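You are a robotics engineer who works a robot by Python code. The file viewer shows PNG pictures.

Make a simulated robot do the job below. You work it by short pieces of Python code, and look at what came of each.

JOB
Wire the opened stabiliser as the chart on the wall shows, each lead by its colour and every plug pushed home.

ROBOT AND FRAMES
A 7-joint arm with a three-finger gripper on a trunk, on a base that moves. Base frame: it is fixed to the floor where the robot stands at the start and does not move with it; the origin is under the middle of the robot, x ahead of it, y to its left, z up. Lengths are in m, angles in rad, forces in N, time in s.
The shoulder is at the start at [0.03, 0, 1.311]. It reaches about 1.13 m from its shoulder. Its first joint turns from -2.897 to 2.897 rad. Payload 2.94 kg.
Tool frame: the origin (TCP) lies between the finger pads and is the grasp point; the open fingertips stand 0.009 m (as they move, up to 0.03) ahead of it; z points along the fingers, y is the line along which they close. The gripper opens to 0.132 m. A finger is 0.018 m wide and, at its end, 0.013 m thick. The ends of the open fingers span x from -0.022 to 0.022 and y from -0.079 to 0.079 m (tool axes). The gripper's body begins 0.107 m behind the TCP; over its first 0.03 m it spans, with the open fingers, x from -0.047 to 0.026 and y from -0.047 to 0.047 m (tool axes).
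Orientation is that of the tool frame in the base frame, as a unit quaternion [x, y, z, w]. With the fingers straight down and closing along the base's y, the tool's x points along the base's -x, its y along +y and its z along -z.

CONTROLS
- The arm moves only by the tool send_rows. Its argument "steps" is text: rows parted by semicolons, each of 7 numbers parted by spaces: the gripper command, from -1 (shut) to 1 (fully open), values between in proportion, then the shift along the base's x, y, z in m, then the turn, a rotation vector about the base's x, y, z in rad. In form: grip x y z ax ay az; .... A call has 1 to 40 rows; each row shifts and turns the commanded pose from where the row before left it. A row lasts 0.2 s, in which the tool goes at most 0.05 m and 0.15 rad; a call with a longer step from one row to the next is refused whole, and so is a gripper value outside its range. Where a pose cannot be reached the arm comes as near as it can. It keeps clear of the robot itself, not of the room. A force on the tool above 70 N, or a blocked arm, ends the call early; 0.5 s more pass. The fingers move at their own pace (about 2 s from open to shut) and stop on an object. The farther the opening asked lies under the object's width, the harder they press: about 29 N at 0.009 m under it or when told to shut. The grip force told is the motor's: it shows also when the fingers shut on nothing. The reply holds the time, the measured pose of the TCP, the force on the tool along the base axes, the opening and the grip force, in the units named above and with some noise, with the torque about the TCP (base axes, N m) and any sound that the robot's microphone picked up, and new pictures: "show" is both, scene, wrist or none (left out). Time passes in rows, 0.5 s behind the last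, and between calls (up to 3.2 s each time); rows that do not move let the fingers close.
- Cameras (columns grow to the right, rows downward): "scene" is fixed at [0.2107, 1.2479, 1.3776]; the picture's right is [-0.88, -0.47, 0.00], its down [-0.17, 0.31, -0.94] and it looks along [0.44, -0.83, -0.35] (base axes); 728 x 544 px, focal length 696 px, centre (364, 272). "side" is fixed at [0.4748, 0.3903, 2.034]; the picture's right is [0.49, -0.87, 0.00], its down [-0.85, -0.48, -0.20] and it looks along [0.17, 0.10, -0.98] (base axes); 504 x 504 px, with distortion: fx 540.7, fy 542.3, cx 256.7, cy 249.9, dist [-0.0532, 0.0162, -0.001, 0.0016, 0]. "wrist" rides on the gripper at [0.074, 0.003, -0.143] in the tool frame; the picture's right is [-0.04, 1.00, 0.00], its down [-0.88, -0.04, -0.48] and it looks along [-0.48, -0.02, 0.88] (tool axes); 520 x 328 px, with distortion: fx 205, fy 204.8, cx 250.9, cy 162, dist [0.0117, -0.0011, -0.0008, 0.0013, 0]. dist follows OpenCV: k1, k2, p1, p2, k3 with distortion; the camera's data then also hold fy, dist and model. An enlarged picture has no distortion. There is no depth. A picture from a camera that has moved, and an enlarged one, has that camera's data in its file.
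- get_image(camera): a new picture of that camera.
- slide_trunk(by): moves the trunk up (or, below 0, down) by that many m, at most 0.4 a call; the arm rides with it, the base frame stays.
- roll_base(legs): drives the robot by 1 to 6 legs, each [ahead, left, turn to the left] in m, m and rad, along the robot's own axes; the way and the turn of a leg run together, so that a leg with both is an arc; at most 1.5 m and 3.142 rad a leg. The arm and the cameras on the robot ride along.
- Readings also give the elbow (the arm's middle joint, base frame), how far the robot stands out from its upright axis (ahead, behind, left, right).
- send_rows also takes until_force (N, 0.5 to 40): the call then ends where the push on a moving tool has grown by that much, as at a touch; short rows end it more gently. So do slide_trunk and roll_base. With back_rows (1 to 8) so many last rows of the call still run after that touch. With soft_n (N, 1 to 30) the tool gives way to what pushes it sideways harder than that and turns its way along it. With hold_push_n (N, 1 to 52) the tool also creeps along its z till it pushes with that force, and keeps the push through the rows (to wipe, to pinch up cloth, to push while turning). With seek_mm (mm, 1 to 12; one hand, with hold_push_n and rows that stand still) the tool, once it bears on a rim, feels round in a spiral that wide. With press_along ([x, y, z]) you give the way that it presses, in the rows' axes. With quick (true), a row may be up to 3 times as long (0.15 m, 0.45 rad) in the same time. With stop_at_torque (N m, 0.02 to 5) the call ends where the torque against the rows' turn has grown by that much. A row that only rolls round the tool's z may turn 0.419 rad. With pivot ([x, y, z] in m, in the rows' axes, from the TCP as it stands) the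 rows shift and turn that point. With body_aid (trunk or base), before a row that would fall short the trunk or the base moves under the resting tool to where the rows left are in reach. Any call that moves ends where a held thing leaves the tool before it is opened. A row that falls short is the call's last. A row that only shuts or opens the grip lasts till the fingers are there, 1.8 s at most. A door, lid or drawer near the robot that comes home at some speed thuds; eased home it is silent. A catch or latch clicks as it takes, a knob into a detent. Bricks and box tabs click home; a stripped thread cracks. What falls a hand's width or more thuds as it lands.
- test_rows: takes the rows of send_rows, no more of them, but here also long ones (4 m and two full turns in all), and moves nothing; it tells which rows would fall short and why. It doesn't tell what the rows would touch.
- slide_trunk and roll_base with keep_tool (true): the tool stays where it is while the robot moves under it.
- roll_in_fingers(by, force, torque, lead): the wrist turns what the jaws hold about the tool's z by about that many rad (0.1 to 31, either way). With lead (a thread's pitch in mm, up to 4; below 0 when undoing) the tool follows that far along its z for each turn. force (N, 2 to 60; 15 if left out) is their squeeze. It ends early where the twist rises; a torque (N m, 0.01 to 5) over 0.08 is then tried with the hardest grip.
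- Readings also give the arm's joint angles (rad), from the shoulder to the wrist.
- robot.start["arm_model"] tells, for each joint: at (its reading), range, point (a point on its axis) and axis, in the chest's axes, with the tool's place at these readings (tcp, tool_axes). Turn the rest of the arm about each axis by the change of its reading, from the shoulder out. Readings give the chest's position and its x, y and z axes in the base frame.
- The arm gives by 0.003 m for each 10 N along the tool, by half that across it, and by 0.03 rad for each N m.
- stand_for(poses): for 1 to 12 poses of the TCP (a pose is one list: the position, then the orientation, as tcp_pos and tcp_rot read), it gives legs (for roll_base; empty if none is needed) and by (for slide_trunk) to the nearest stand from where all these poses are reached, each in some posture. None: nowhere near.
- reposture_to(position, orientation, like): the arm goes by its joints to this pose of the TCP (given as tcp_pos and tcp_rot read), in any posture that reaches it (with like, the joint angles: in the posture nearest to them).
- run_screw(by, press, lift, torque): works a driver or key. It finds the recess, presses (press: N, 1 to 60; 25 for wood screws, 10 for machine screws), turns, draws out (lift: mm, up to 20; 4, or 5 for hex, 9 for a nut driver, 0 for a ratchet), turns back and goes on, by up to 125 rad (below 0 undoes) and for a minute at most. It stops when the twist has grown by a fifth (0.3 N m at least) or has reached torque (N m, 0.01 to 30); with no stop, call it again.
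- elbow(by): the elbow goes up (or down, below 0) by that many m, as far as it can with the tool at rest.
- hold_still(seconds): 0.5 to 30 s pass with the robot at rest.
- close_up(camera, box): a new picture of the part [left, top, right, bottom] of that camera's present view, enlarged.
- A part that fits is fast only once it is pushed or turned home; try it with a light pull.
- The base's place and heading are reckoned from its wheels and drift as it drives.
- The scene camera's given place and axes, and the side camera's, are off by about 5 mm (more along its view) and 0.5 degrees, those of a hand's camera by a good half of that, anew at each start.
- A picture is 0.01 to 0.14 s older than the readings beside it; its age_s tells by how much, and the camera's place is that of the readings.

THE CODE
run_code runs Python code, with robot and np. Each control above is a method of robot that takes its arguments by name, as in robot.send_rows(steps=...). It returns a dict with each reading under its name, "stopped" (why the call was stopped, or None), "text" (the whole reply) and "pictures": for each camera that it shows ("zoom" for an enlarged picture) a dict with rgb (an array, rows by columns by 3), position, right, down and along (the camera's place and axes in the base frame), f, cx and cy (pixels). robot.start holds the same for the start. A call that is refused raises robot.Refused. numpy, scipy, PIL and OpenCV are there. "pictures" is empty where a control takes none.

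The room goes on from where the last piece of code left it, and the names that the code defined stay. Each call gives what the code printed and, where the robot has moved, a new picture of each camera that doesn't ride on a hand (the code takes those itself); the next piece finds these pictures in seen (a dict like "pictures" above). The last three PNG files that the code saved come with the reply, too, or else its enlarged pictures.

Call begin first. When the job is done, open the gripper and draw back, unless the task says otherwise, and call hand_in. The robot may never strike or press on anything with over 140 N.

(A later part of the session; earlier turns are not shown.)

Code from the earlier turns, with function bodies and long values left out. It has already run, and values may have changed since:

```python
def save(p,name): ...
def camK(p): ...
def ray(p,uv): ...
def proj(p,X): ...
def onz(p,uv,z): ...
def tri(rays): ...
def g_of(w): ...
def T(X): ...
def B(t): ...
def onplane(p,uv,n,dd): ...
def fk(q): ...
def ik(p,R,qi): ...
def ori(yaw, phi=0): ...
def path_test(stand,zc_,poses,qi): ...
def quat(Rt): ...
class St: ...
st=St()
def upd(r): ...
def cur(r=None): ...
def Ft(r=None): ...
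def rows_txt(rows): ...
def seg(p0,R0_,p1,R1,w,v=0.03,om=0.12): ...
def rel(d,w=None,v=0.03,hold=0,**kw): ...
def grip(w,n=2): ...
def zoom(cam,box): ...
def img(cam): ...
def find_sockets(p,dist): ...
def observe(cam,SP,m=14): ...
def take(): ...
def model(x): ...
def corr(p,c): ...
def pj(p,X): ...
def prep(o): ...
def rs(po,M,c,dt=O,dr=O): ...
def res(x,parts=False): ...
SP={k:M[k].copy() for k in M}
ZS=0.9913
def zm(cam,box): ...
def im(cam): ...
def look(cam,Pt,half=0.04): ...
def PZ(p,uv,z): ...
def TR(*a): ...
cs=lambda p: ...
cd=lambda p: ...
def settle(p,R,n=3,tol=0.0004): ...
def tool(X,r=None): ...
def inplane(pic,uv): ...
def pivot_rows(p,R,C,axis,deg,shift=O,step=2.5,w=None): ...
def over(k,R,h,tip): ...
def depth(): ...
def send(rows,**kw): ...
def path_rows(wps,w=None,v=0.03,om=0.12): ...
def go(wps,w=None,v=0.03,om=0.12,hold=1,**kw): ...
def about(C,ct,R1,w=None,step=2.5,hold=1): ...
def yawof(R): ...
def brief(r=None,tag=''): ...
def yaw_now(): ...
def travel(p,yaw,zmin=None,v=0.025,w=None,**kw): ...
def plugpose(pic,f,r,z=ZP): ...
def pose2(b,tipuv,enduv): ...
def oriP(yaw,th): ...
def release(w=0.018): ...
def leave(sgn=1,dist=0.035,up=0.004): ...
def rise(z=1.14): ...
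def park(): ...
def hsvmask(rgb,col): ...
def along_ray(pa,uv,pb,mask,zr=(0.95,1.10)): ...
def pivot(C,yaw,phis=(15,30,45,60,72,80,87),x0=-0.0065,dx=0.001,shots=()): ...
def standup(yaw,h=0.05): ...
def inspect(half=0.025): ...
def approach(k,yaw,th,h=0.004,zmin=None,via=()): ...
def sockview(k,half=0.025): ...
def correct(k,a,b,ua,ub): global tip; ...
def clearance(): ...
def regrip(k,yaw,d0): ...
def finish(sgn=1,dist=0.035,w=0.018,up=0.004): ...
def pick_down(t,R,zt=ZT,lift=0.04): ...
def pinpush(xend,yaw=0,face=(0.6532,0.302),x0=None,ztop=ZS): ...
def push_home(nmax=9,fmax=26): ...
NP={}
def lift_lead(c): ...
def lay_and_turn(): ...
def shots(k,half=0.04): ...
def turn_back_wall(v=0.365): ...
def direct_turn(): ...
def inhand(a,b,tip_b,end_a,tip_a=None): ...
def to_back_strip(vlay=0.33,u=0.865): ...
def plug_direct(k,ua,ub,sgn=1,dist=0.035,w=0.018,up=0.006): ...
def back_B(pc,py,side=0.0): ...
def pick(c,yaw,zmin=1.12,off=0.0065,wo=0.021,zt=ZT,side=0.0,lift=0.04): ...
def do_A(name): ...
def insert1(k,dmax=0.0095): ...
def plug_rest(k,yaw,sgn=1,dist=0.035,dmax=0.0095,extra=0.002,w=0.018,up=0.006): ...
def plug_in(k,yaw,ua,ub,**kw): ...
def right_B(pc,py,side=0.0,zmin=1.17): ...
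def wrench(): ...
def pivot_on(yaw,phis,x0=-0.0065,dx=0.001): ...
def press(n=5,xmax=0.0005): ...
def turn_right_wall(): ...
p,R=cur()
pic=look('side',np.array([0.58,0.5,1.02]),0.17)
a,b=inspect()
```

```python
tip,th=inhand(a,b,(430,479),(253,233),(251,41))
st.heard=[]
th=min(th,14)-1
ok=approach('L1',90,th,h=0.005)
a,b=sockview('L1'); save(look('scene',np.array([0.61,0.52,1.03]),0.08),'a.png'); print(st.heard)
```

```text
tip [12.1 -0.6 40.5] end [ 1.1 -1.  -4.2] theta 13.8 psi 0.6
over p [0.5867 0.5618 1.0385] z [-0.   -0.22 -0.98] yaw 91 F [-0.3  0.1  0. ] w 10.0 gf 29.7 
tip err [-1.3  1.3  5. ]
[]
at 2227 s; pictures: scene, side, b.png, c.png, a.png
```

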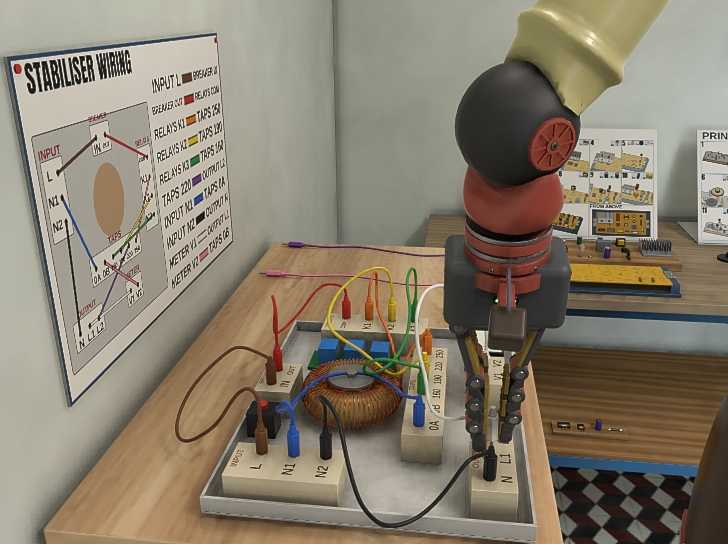

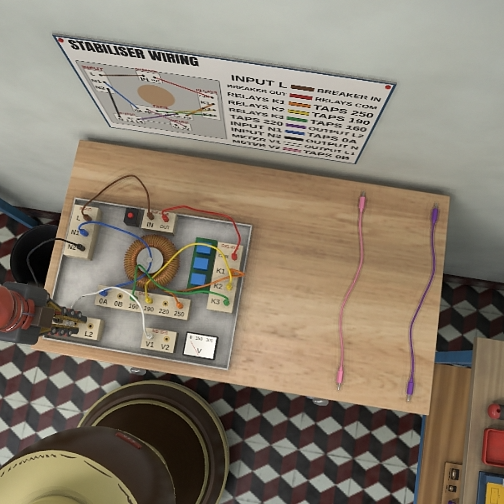

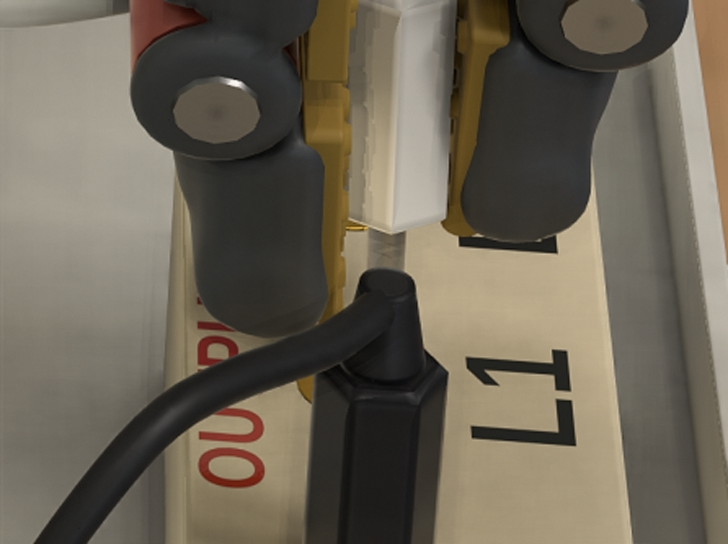

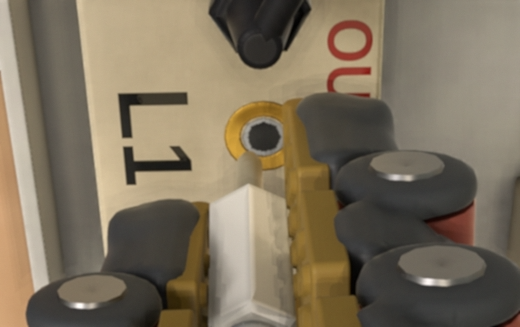

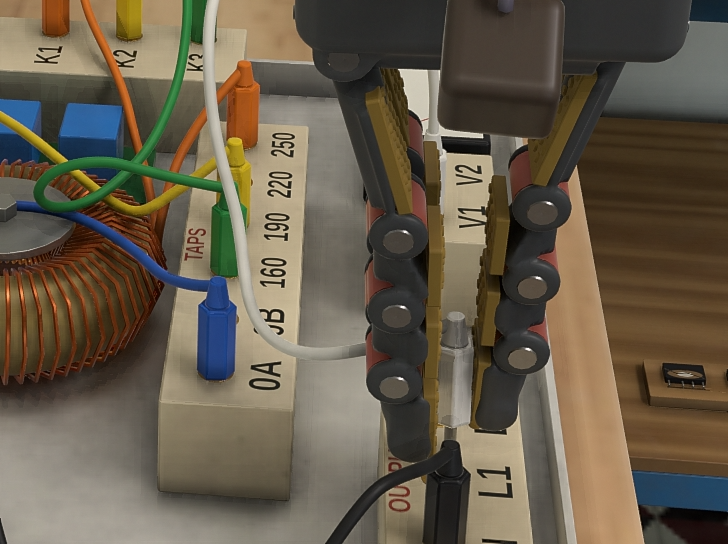

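```python
def correct_w(k,a,ua,us):
    global tip
    p,R=cur(); c,v=ray(a,ua); c=tool(T(c)); v=R.T@T(v); t=c+v*(tip[2]-c[2])/v[2]
    S=PZ(a,us,ZS); X=p+R@t
    print('tip tool',(t*1000).round(1),'sock seen-known',((S-SP[k])*1000).round(1),'tip-sock',((X-S)*1000).round(1))
    d=S-X; d[2]=0; tip=t+R.T@np.r_[(SP[k]-S)[:2],0]
    go([(p+d+[0,0,-0.001],None)],v=0.002)
    p,R=cur(); e=p+R@tip-SP[k]; print('now',(e*1000).round(1))
    if np.linalg.norm(e[:2])>0.001:
        rel([-0.7*e[0],-0.7*e[1],0],v=0.001,hold=1); p,R=cur(); print('now',((p+R@tip-SP[k])*1000).round(1))
correct_w('L1',a,(249,158),(264,136))
d0=insert1('L1'); print(d0)
a,b=sockview('L1')
```

```text
tip tool [10.  -0.8 40.5] sock seen-known [ 0.5 -0.7 -0.1] tip-sock [-2.1 -0.1  5.5]
now [0.  1.6 4. ]
now [-1.3 -0.1  3.6]
  ins d/F -0.8/-0 1.7/-0 4.8/2 6.6/2 clr 1.5 [-0.4 -1.5] [-0.7 -2.6  1.7]
0.006584999566117022
at 2233 s; pictures: scene, side, b.png, c.png
```

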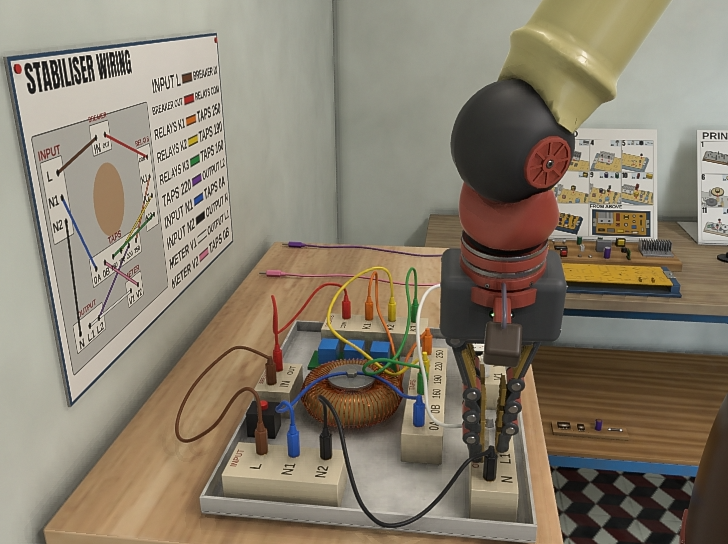

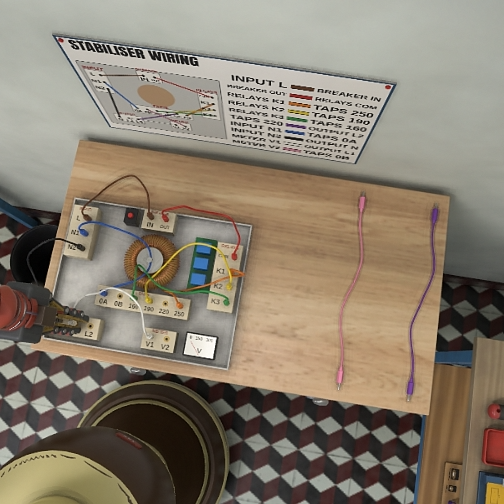

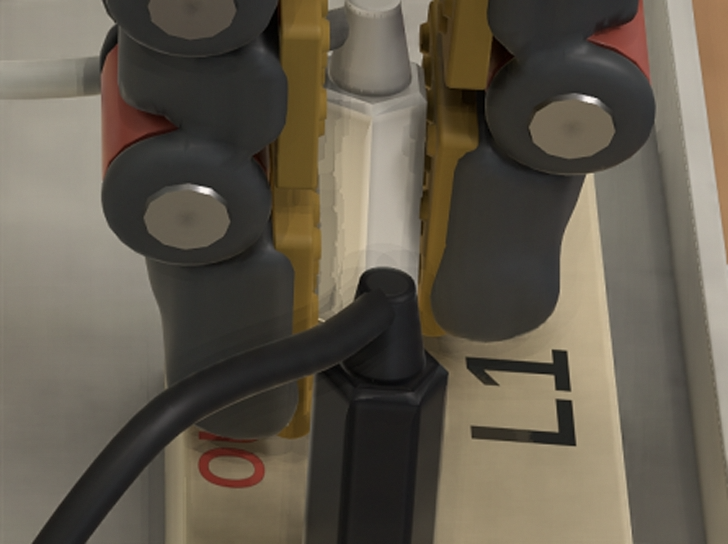

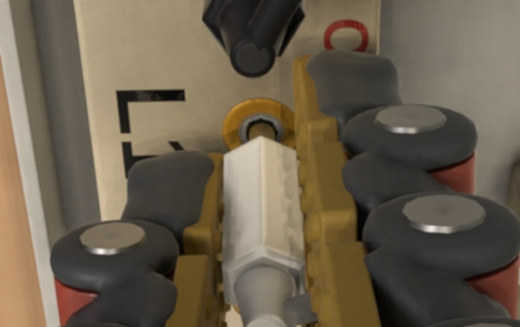

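```python
tip[1]=0
ok=regrip('L1',90,d0-0.0005)
if ok:
    grip(0.001,3); print('grip',st.r['grip_width']); ok=push_home(); print('home',ok)
    if ok: release(0.02)
p,R=cur()
save(look('scene',SP['L1']+[0.01,0,0.025],0.05),'b.png'); save(look('wrist',SP['L1']+[0,0,0.02],0.04),'c.png'); print(st.heard)
```

```text
regrip p [0.5873 0.5636 1.0337] z [-0.  0. -1.] yaw 90 F [-0.2 -0.2 -0.3] w 15.9 gf 0.1 
grip 0.0074
   >> ['heard: snap']
  push dz/F 1.3/4 3.7/7 6.0/8 8.6/10 8.7/15 8.8/21 Fxy [-1.6 -2.5] clr 5.2
home True
open p [0.5856 0.5618 1.026 ] z [-0.  0. -1.] yaw 90 F [ 0.5  1.  -0.9] w 20.3 gf 0.0 
['heard: snap']
at 2245 s; pictures: scene, side, b.png, c.png
```

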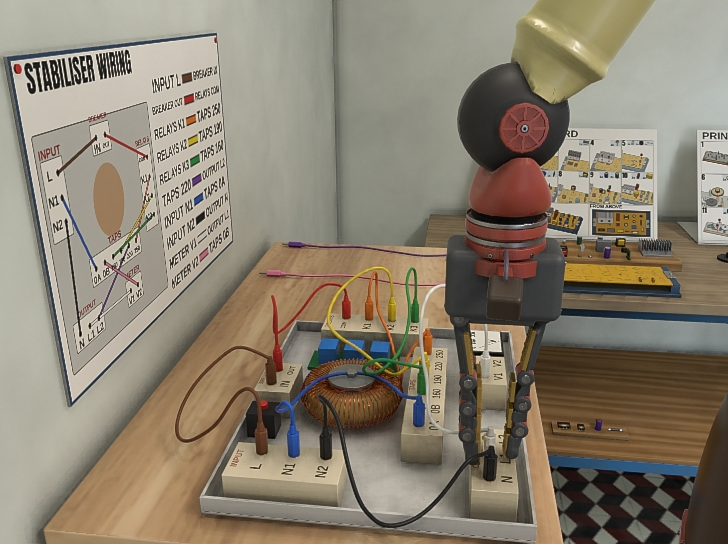

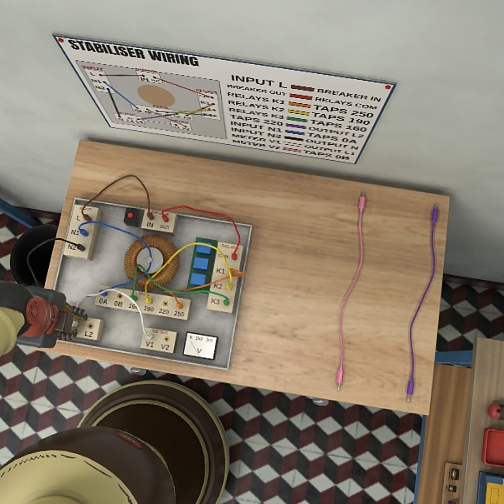

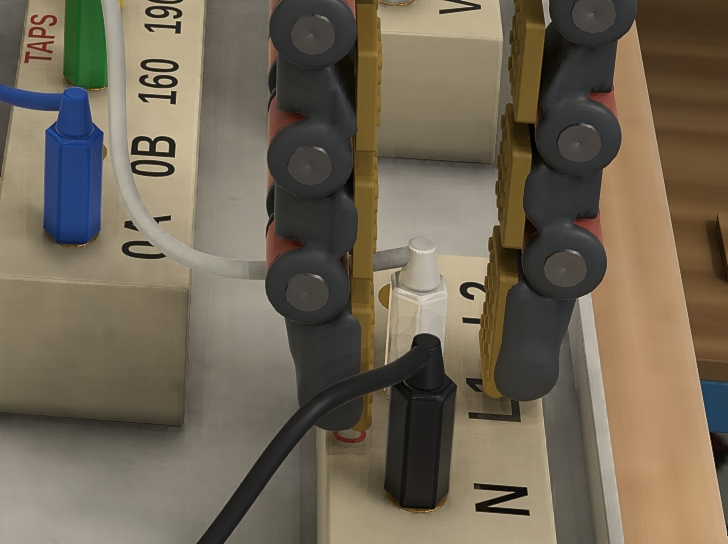

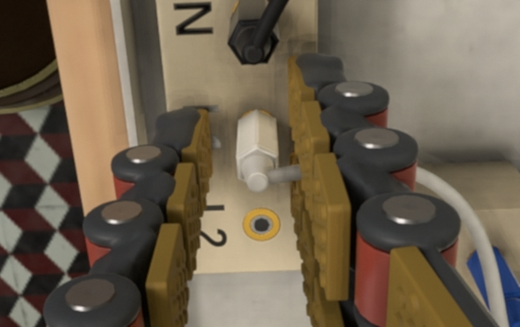

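```python
r=rel([0,0,0.04],v=0.002,until_force=2.5,hold=1); brief()
save(look('scene',SP['L1']+[0.01,0,0.035],0.06),'c.png')
if not r['stopped']:
    if rise(1.17):
        travel((0.50,0.62,1.19),120,v=0.03)
save(look('scene',np.array([0.61,0.48,1.03]),0.1),'b.png'); save(look('side',np.array([0.61,0.48,1.0]),0.14),'a.png'); print(st.heard)
```

```text
p [0.5843 0.5618 1.0655] z [-0.  0. -1.] yaw 90 F [-0.1 -0.5 -0.3] w 20.3 gf 0.2 
rise p [0.5845 0.5614 1.1705] z [-0.  0. -1.] yaw 90 F [ 0.7  0.1 -0.1] w 20.3 gf 0.0 
['heard: snap']
at 2256 s; pictures: scene, side, c.png, b.png, a.png
```

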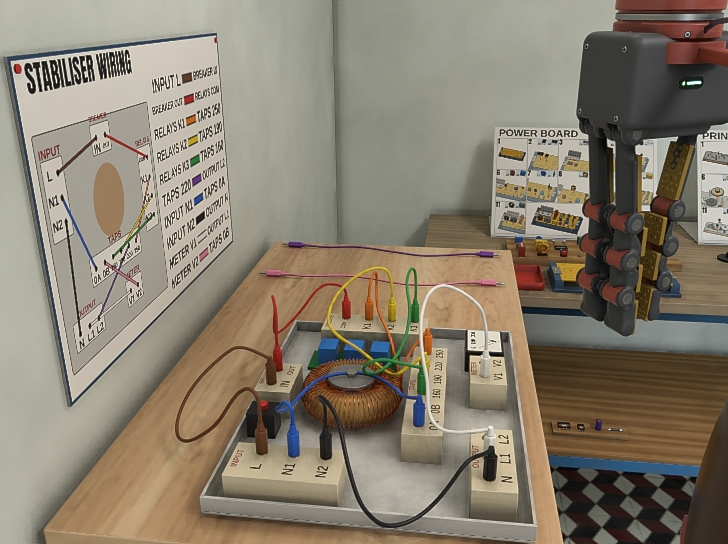

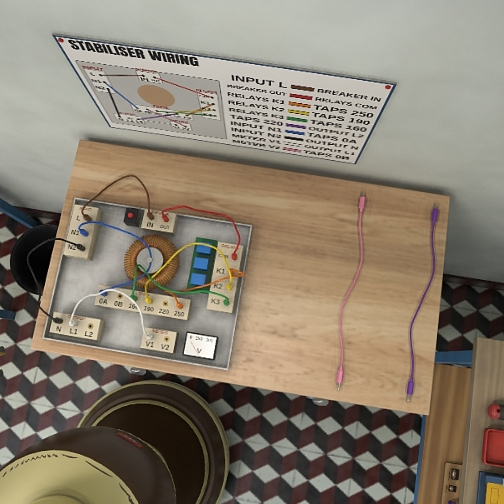

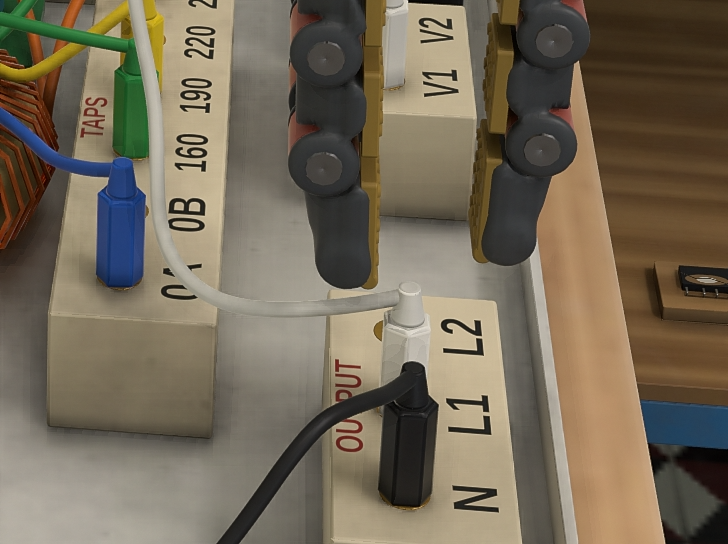

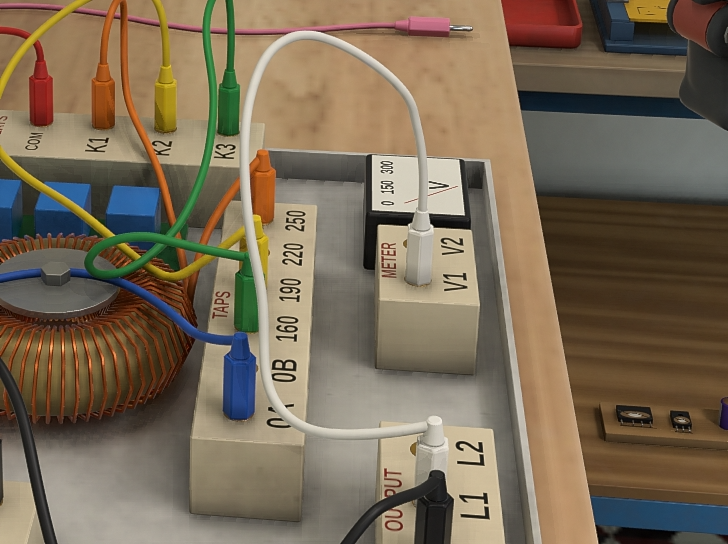

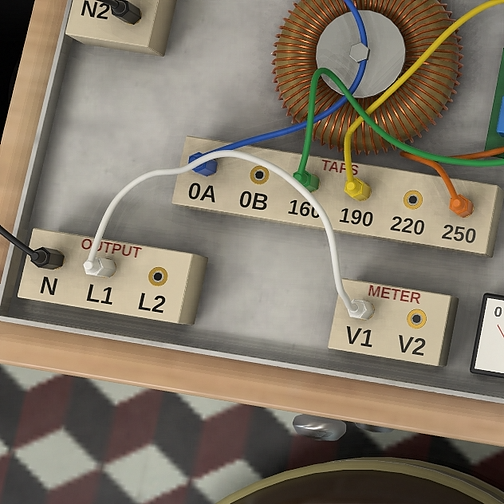

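```python
pb=look('scene',np.array([0.61,0.48,1.03]),0.1); pa=look('side',np.array([0.61,0.48,1.0]),0.14)
from scipy.interpolate import splprep,splev
def dense(P,n=400):
    P=np.array(P,float); tck,u=splprep(P.T,s=0,k=2); return np.array(splev(np.linspace(0,1,n),tck)).T
def curve3d(pa,PA,pb,PB,zr=(0.96,1.16)):
    Q=dense(PB); out=[]
    for uv in PA:
        zs=np.arange(zr[0],zr[1],0.0005); X=np.array([onz(pa,uv,z) for z in zs]); q=proj(pb,X)
        d=np.linalg.norm(q[:,None,:]-Q[None],axis=2).min(1)
        c=[i for i in range(1,len(d)-1) if d[i]<d[i-1] and d[i]<=d[i+1] and d[i]<6]
        print(uv,[T(X[i]).round(3).tolist() for i in c])
PB=[(421,210),(419,150),(410,100),(385,68),(345,46),(305,35),(275,48),(252,90),(246,150),(248,220),(258,300),(266,370),(280,412),(315,432),(370,435),(425,427)]
PA=[(342,295),(334,255),(326,225),(308,198),(285,177),(260,163),(235,154),(210,158),(185,169),(155,174),(130,188),(108,215)]
curve3d(pa,PA,pb,PB)
```

```text
(342, 295) [[0.592, 0.413, 1.064], [0.592, 0.412, 1.065]]
(334, 255) [[0.611, 0.415, 1.089]]
(326, 225) [[0.625, 0.421, 1.097]]
(308, 198) [[0.645, 0.462, 0.973], [0.645, 0.462, 0.974], [0.637, 0.431, 1.103]]
(285, 177) [[0.652, 0.465, 1.024], [0.646, 0.445, 1.103]]
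(260, 163) [[0.655, 0.472, 1.055], [0.655, 0.472, 1.057], [0.654, 0.471, 1.058], [0.654, 0.471, 1.06], [0.654, 0.471, 1.061], [0.651, 0.46, 1.099], [0.651, 0.46, 1.1], [0.651, 0.46, 1.101]]
(235, 154) [[0.655, 0.479, 1.081], [0.655, 0.479, 1.083], [0.655, 0.478, 1.085], [0.655, 0.478, 1.086], [0.655, 0.477, 1.088], [0.655, 0.477, 1.09], [0.654, 0.476, 1.091], [0.654, 0.476, 1.093], [0.654, 0.475, 1.095], [0.654, 0.475, 1.096]]
(210, 158) [[0.653, 0.498, 1.062], [0.652, 0.497, 1.063], [0.649, 0.482, 1.113]]
(185, 169) [[0.647, 0.518, 1.033], [0.647, 0.518, 1.035], [0.64, 0.49, 1.125]]
(155, 174) [[0.642, 0.539, 1.018], [0.642, 0.539, 1.019], [0.635, 0.502, 1.131]]
(130, 188) [[0.633, 0.553, 1.011], [0.626, 0.512, 1.134]]
(108, 215) [[0.616, 0.562, 1.013], [0.611, 0.521, 1.131]]
at 2256 s; pictures: 1907_zoom.png, 1908_zoom.png
```

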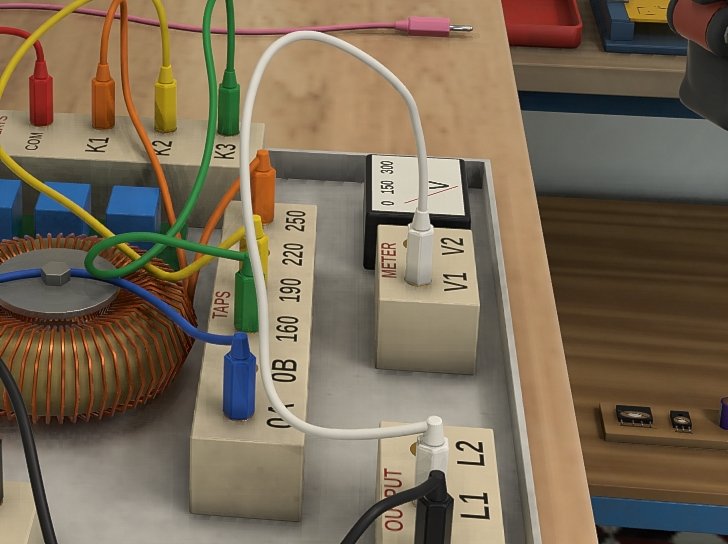

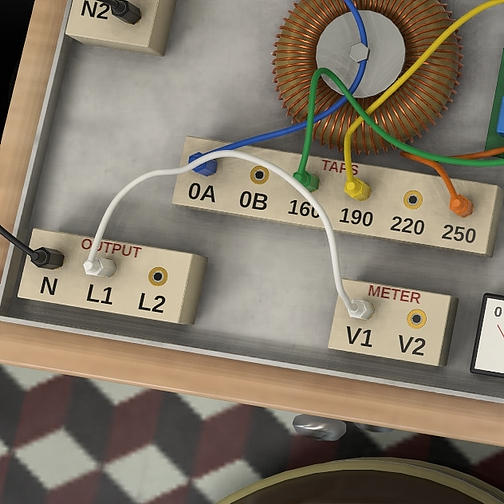

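```python
R=ori(90); off=np.array([0,0,0.018])
carry=[(np.array(q)+off,R) for q in [(0.63,0.477,1.11),(0.587,0.48,1.125),(0.53,0.48,1.10),(0.49,0.48,1.05),(0.485,0.48,1.0)]]
wps=[((0.654,0.474,1.17),R),((0.654,0.474,1.107),R)]+carry
print(robot.test_rows(steps=rows_txt(path_rows(wps)[0]))['text'])
st.heard=[]
travel((0.653,0.474,1.16),90,zmin=1.18,v=0.03,w=0.026)
r=go([((0.653,0.474,1.107),R)],v=0.006,until_force=2.5); brief()
p,R=cur(); save(look('scene',p+[0,0,-0.02],0.06),'b.png'); save(look('wrist',p+R@[0,0,0.02],0.05),'c.png')
```

```text
every row is in reach
 p [0.6533 0.4744 1.1073] z [ 0.01  0.   -1.  ] yaw 90 F [ 0.2  0.3 -0.2] w 25.5 gf 0.1
at 2261 s; pictures: scene, side, b.png, c.png
```

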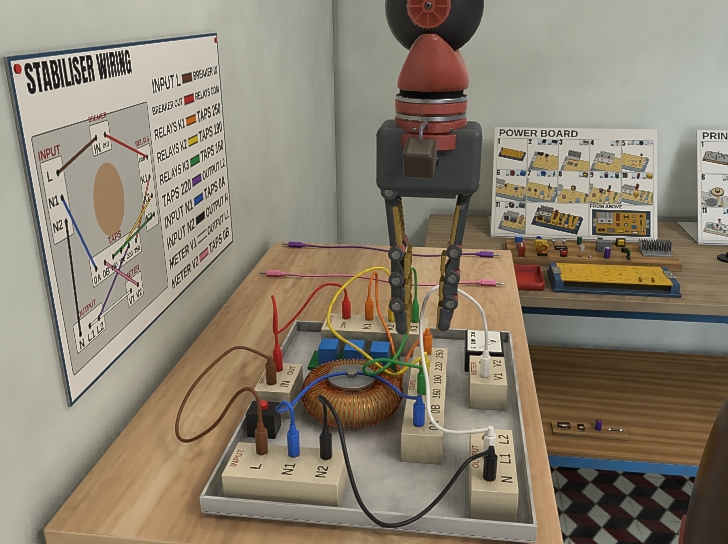

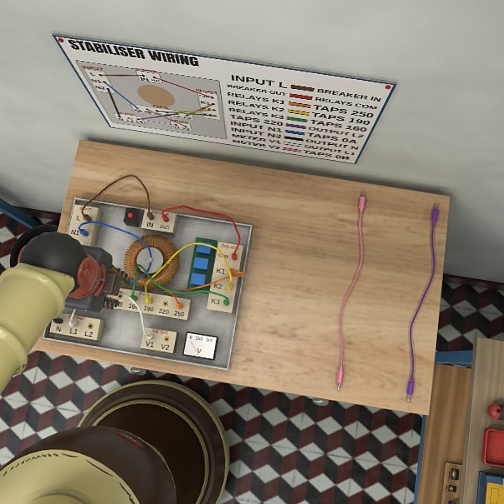

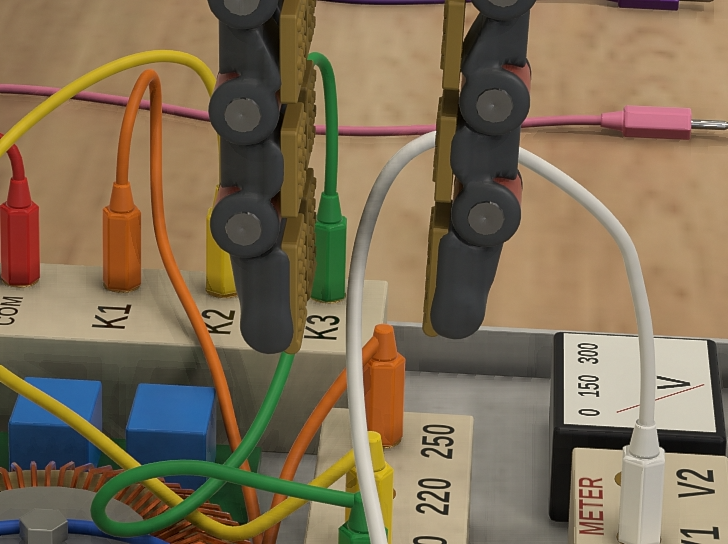

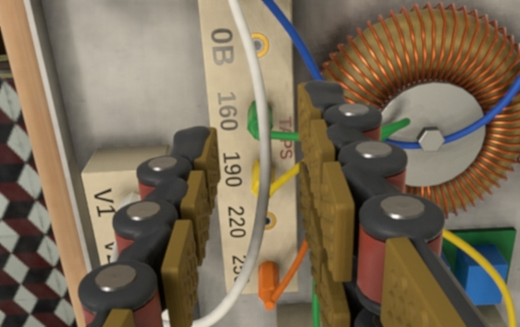

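```python
grip(0.0,3); print(st.r['grip_width'])
if st.r['grip_width']>0.001:
    r=go(carry,v=0.005,until_force=3); brief()
p,R_=cur(); save(look('scene',np.array([0.54,0.48,1.03]),0.11),'b.png'); save(look('side',np.array([0.56,0.48,1.0]),0.14),'a.png'); print(st.heard)
```

```text
0.0025
 p [0.4842 0.4781 1.0194] z [-0.  0. -1.] yaw 90 F [ 0.4 -0.6  0.1] w 2.5 gf 29.0 
[]
at 2275 s; pictures: scene, side, b.png, a.png
```

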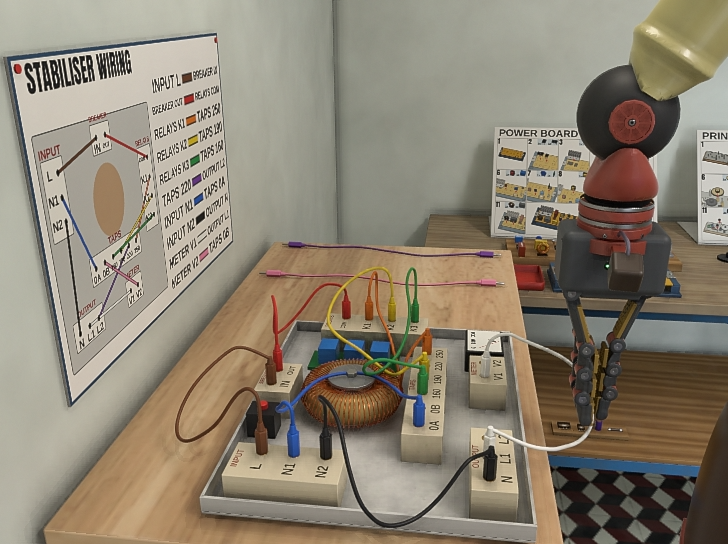

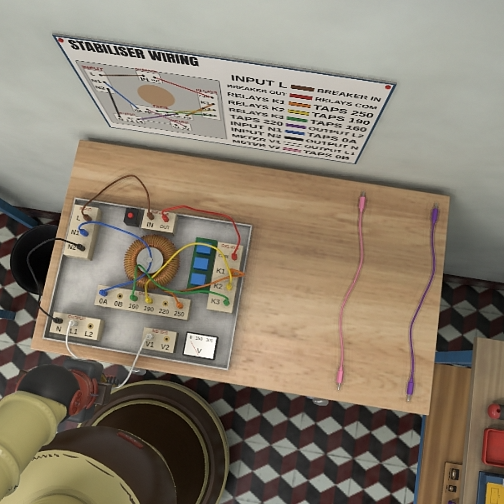

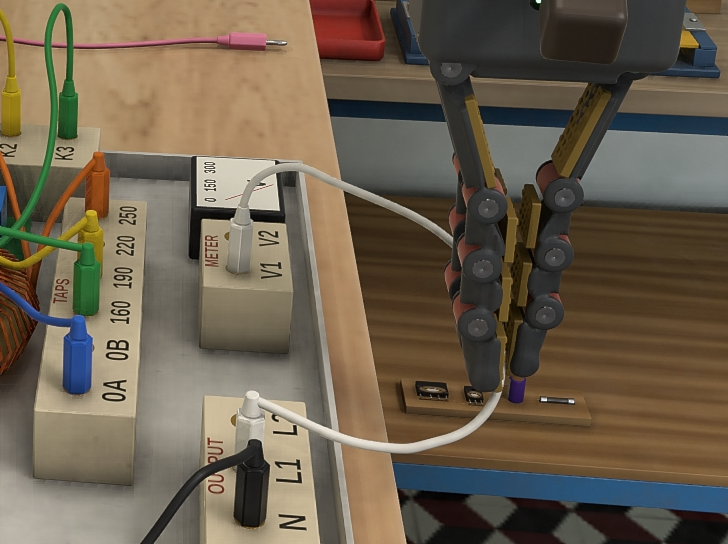

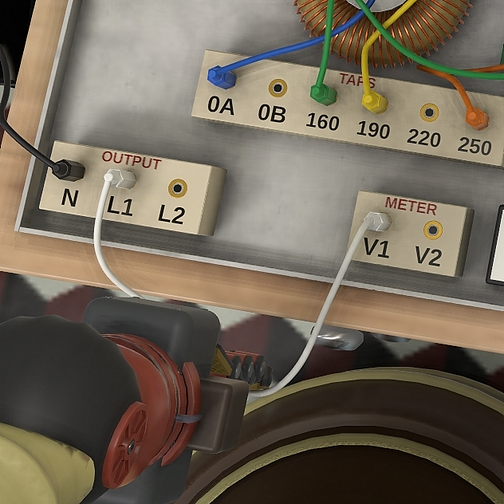

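```python
grip(0.03,3); upd(robot.hold_still(seconds=1)); brief()
save(look('scene',np.array([0.54,0.48,1.03]),0.11),'b.png'); save(im('wrist'),'c.png'); print(st.heard)
```

```text
p [0.4855 0.4775 1.0187] z [-0.01  0.   -1.  ] yaw 90 F [ 0.  -0.4 -0.1] w 29.1 gf 0.0 
[]
at 2277 s; pictures: scene, side, b.png, c.png
```

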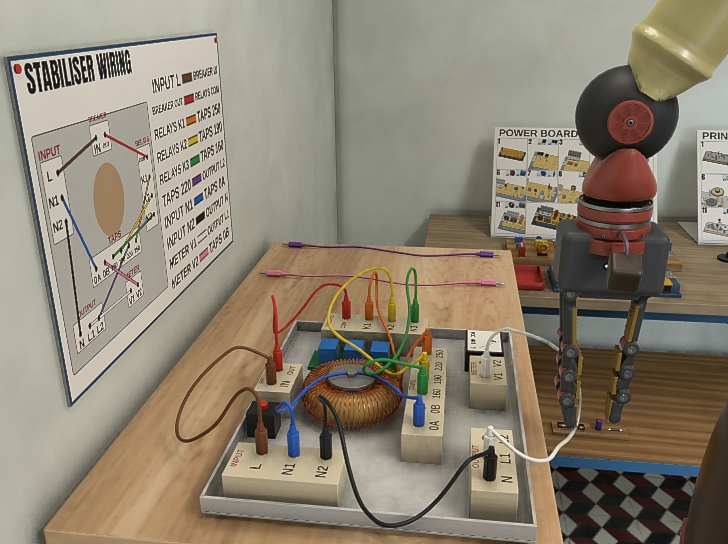

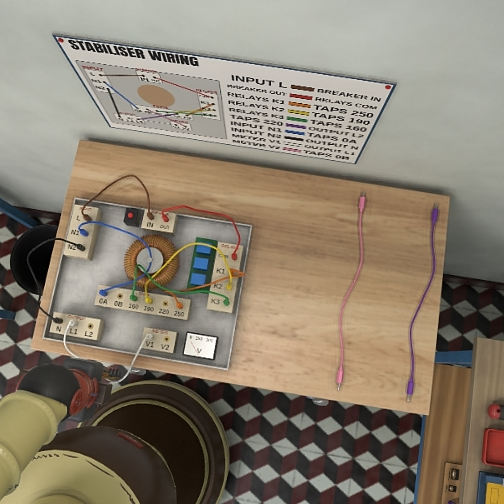

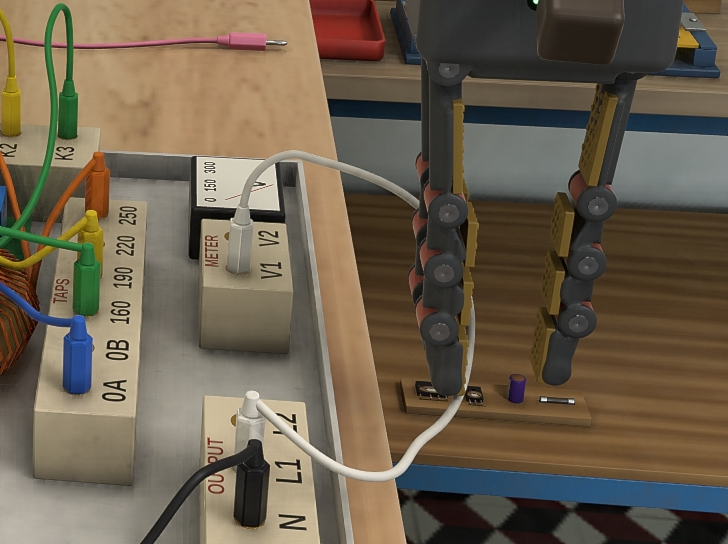

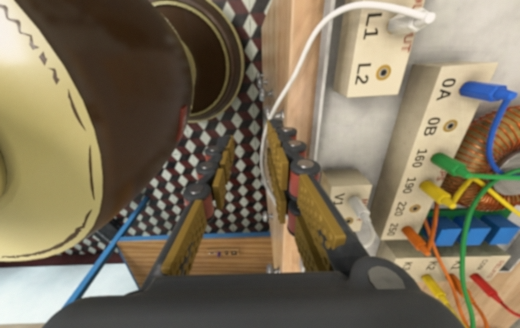

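```python
r=rel([0.022,0,0.004],v=0.003,until_force=2.5,hold=2); brief()
save(look('scene',np.array([0.54,0.48,1.03]),0.11),'b.png'); save(im('wrist'),'c.png'); print(st.heard)
```

```text
p [0.5072 0.4783 1.0223] z [-0.01  0.   -1.  ] yaw 90 F [-0.2 -0.1  0.3] w 29.1 gf 0.1 
[]
at 2280 s; pictures: scene, side, b.png, c.png
```

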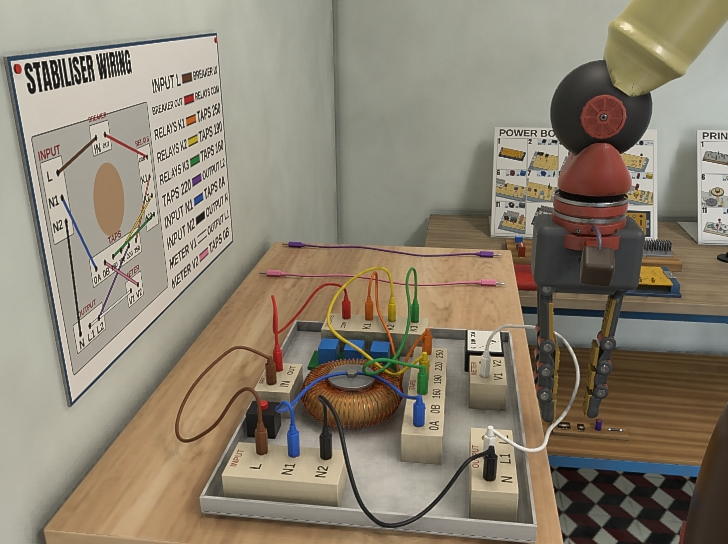

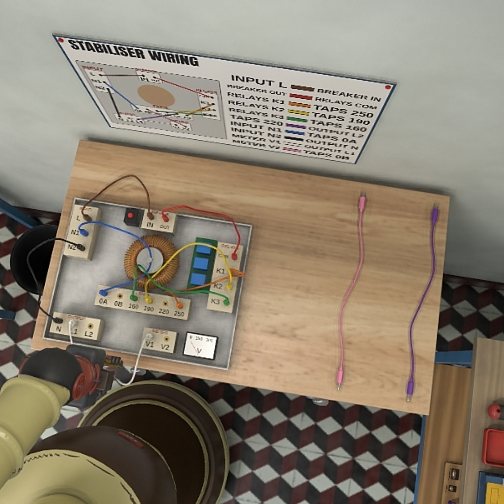

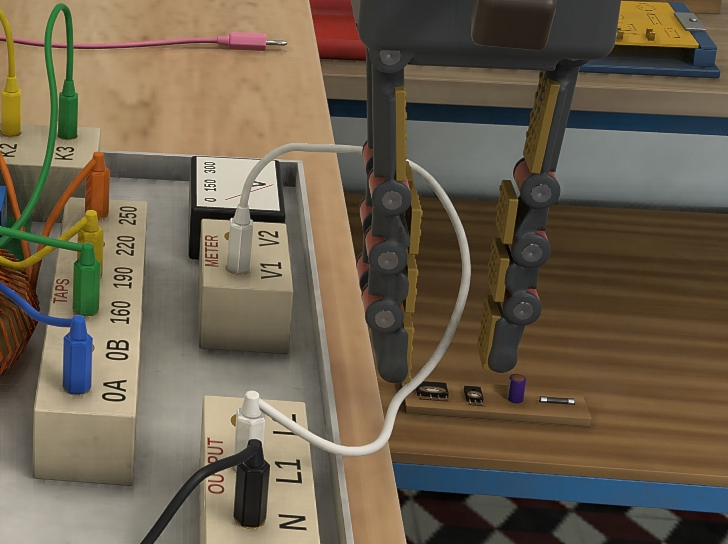

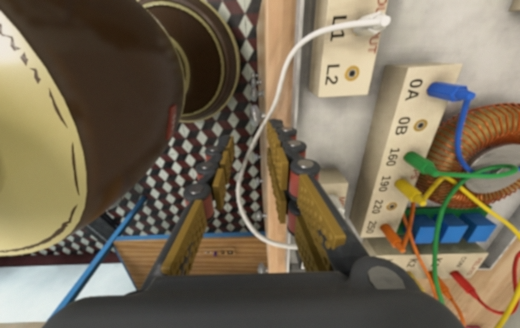

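```python
rise(1.16); upd(robot.hold_still(seconds=2))
travel((0.55,0.20,1.19),150,v=0.03,w=0.019)
pc,py=NP['pink']
travel((pc[0]+0.02,pc[1],1.06),180,zmin=1.17,v=0.03); brief()
a=look('wrist',pc,0.04); save(a,'c.png')
save(look('scene',np.array([0.58,0.47,1.03]),0.12),'b.png'); save(look('side',np.array([0.58,0.46,1.0]),0.15),'a.png'); print(st.heard)
```

```text
rise p [0.508  0.4778 1.1589] z [-0.01  0.   -1.  ] yaw 90 F [ 0.2 -0.9 -0.3] w 29.1 gf 0.1 
 p [0.5883 0.0426 1.0611] z [-0.  0. -1.] yaw 180 F [0.  0.4 0. ] w 19.3 gf 0.2 
[]
at 2293 s; pictures: scene, side, c.png, b.png, a.png
```

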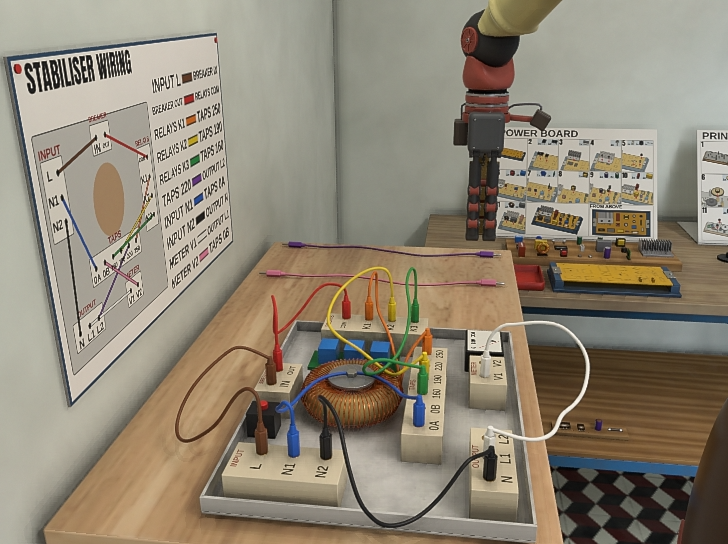

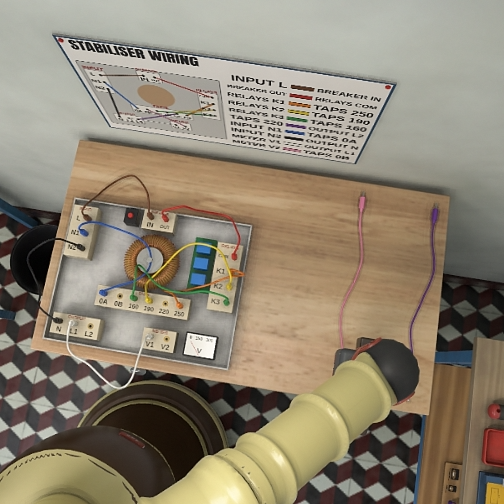

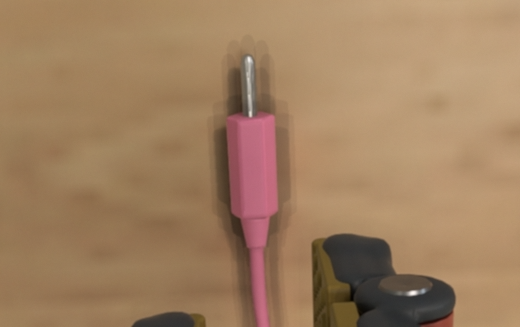

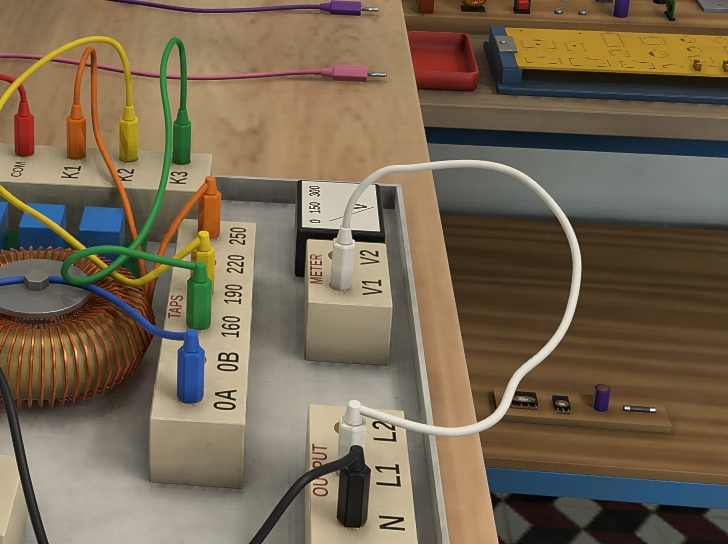

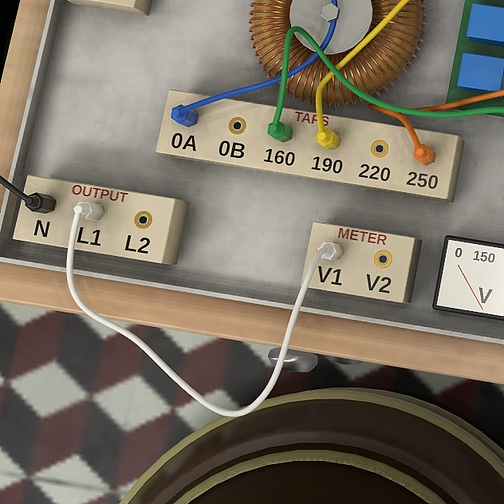

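```python
st.heard=[]
pc,py=plugpose(a,(250,116),(254,216))
ok=pick(pc,py,zmin=1.05,wo=0.019); print(ok)
if ok:
    lift_lead(pc)
    p,R=cur(); save(look('wrist',p+R@[0,0,0.02],0.03),'a.png')
    ok=lay_and_turn(); print(ok)
if ok: a,b=inspect()
print(st.heard)
```

```text
plug len 24.1 [0.57   0.0395 0.9546] yaw 179.4
table p [0.5645 0.0378 0.9795] z [ 0. -0. -1.] yaw 179 F [-0.1 -1.2  0.3] w 19.1 gf 0.0 STOP:stopped in row 7: the force on the tool changed by as much a
grip 0.0118
True
every row is in reach
 p [0.6215 0.0381 1.3612] z [-0.  0. -1.] yaw 180 F [-0.1  0.2 -0.3] w 11.8 gf 17.1 
wall [-6.6 -1.1 25. ] p [0.6216 0.2576 1.0038] z [ 0. -0. -1.] yaw 360 F [-0.9 -0.   1.6] w 11.8 gf 17.4 STOP:stopped in row 11: the force on the tool changed by as much 
  pivot 20:F2 w11.8 | 40:F2 w11.1 | 60:F1 w9.7 | 74:F1 w9.7 | 84:F2 w9.7
  press x-3.8 F2 | x-2.7 F4 | x1.1 F5 w 0.0097
up p [0.6137 0.2598 1.0513] z [ 0.  0. -1.] yaw 360 F [ 0.1  0.6 -0.6] w 7.4 gf 28.4 
True
[]
at 2350 s; pictures: scene, side, a.png, b.png, c.png
```

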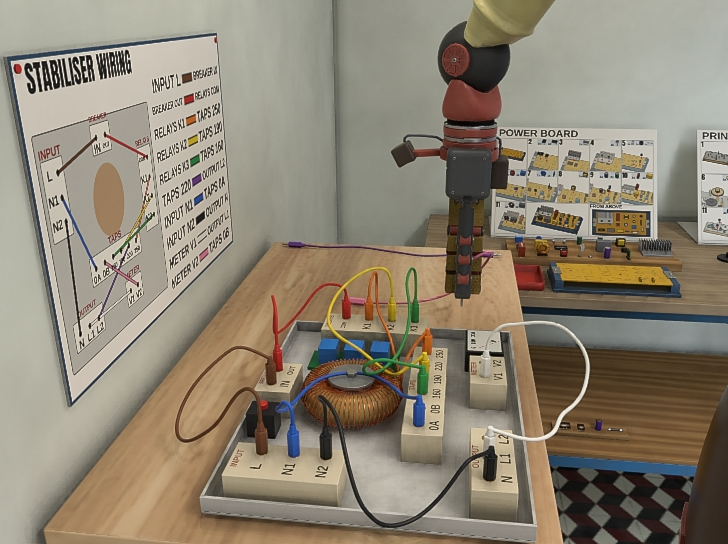

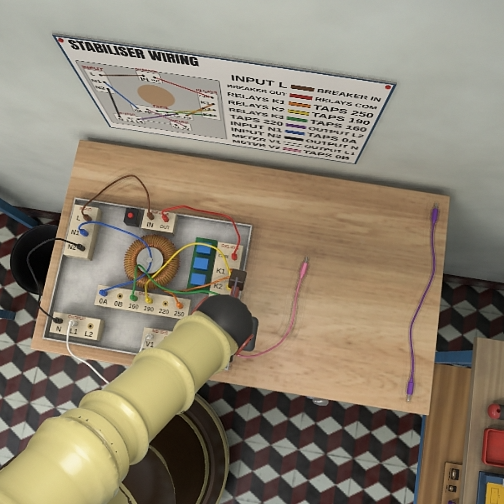

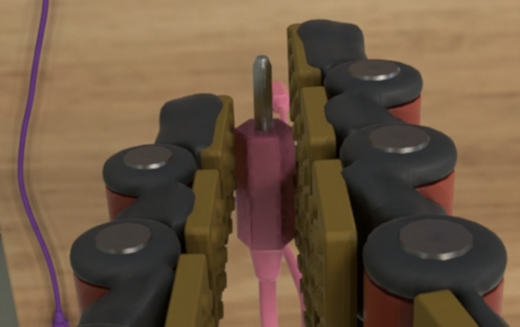

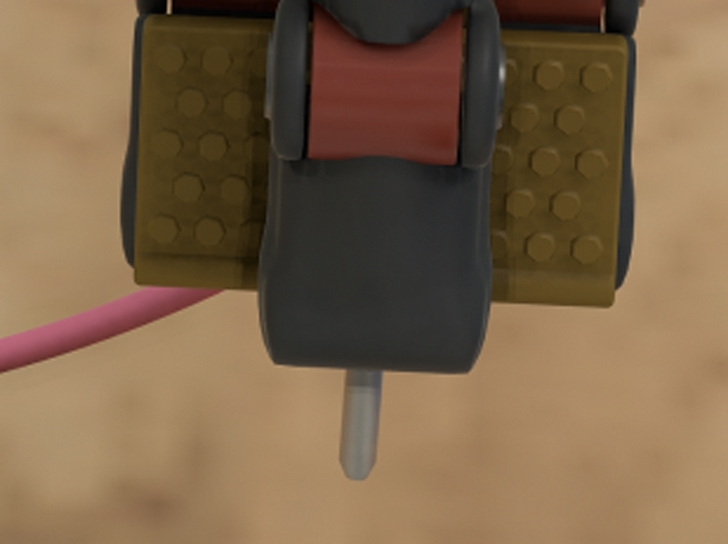

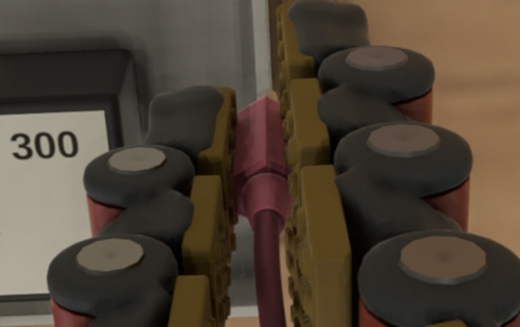

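```python
tip=np.array([0.0005,0.0003,0.0445]); th=0.5; st.heard=[]
r=travel((0.60,0.29,1.085),70,v=0.015,until_force=4)
r=travel((0.588,0.34,1.08),90,v=0.015,until_force=4)
r=go([(over('V2',oriP(90,th),0.035,tip),oriP(90,th)),(over('V2',oriP(90,th),0.027,tip),oriP(90,th))],v=0.008,until_force=3); brief()
a,b=inspect(); save(look('side',np.array([0.62,0.33,0.99]),0.2),'a.png')
```

```text
p [0.5877 0.3844 1.0625] z [-0.   -0.01 -1.  ] yaw 90 F [-0.4 -0.2 -0.8] w 7.4 gf 28.9
at 2359 s; pictures: scene, side, b.png, c.png, a.png
```

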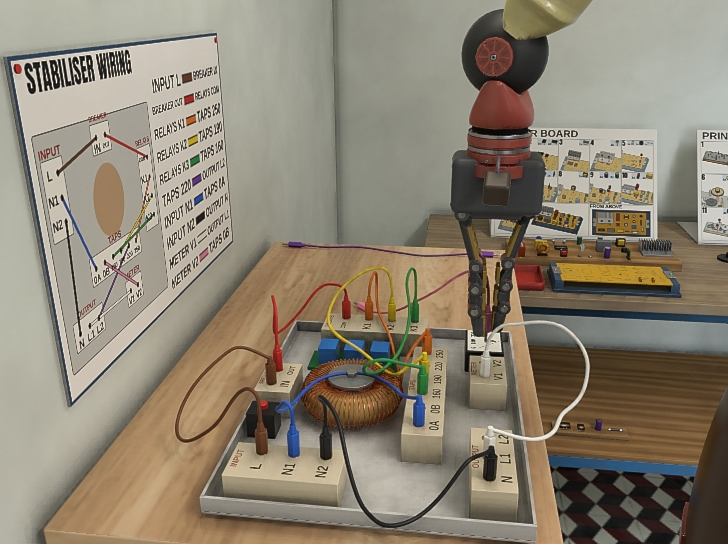

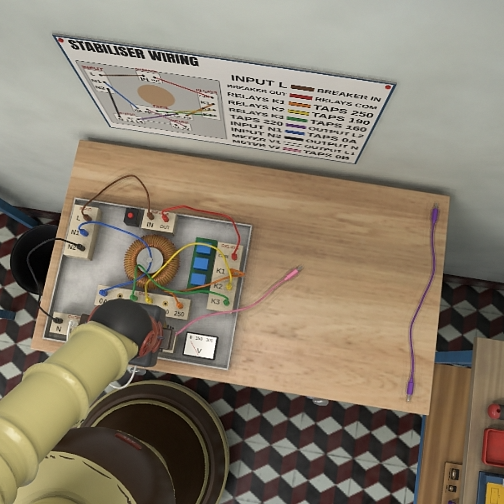

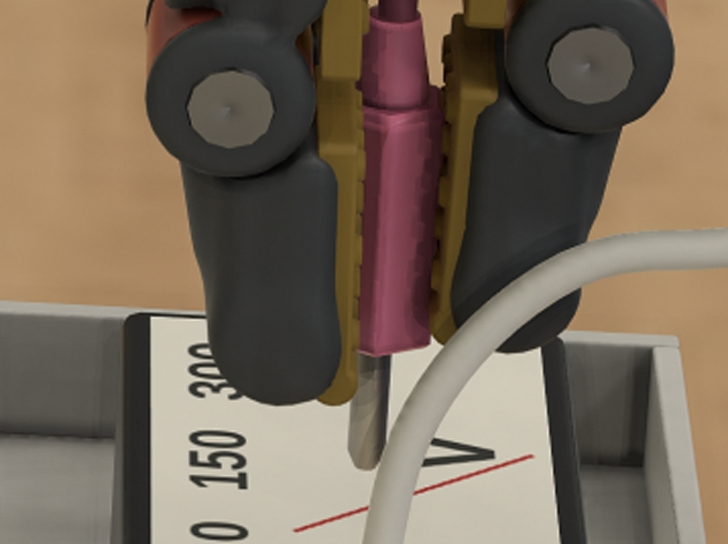

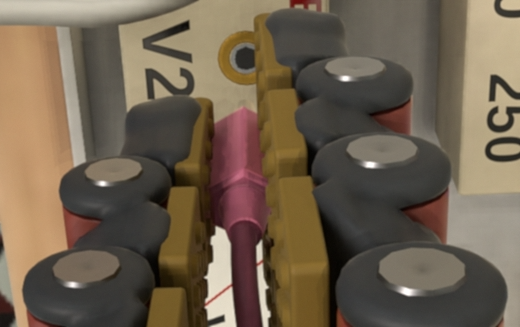

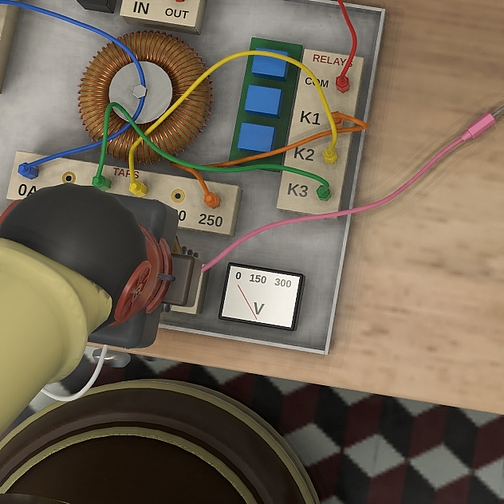

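```python
X,e=TR(a,(244,101),b,(365,467)); print(tool(X)*1000,e,(X-SP['V2'])*1000)
tip=tool(X); Rg=oriP(90,th)
r=go([(over('V2',Rg,0.012,tip),Rg),(over('V2',Rg,0.005,tip),Rg)],v=0.003,until_force=3); brief()
a,b=sockview('V2')
```

```text
[ 0.6087 -1.7437 44.7484] [0.0006 0.0006] [-0.7404  1.0332 26.4071]
 p [0.5895 0.3842 1.0399] z [-0.   -0.01 -1.  ] yaw 90 F [0.7 0.4 0.6] w 7.4 gf 29.1
at 2361 s; pictures: scene, side, b.png, c.png
```

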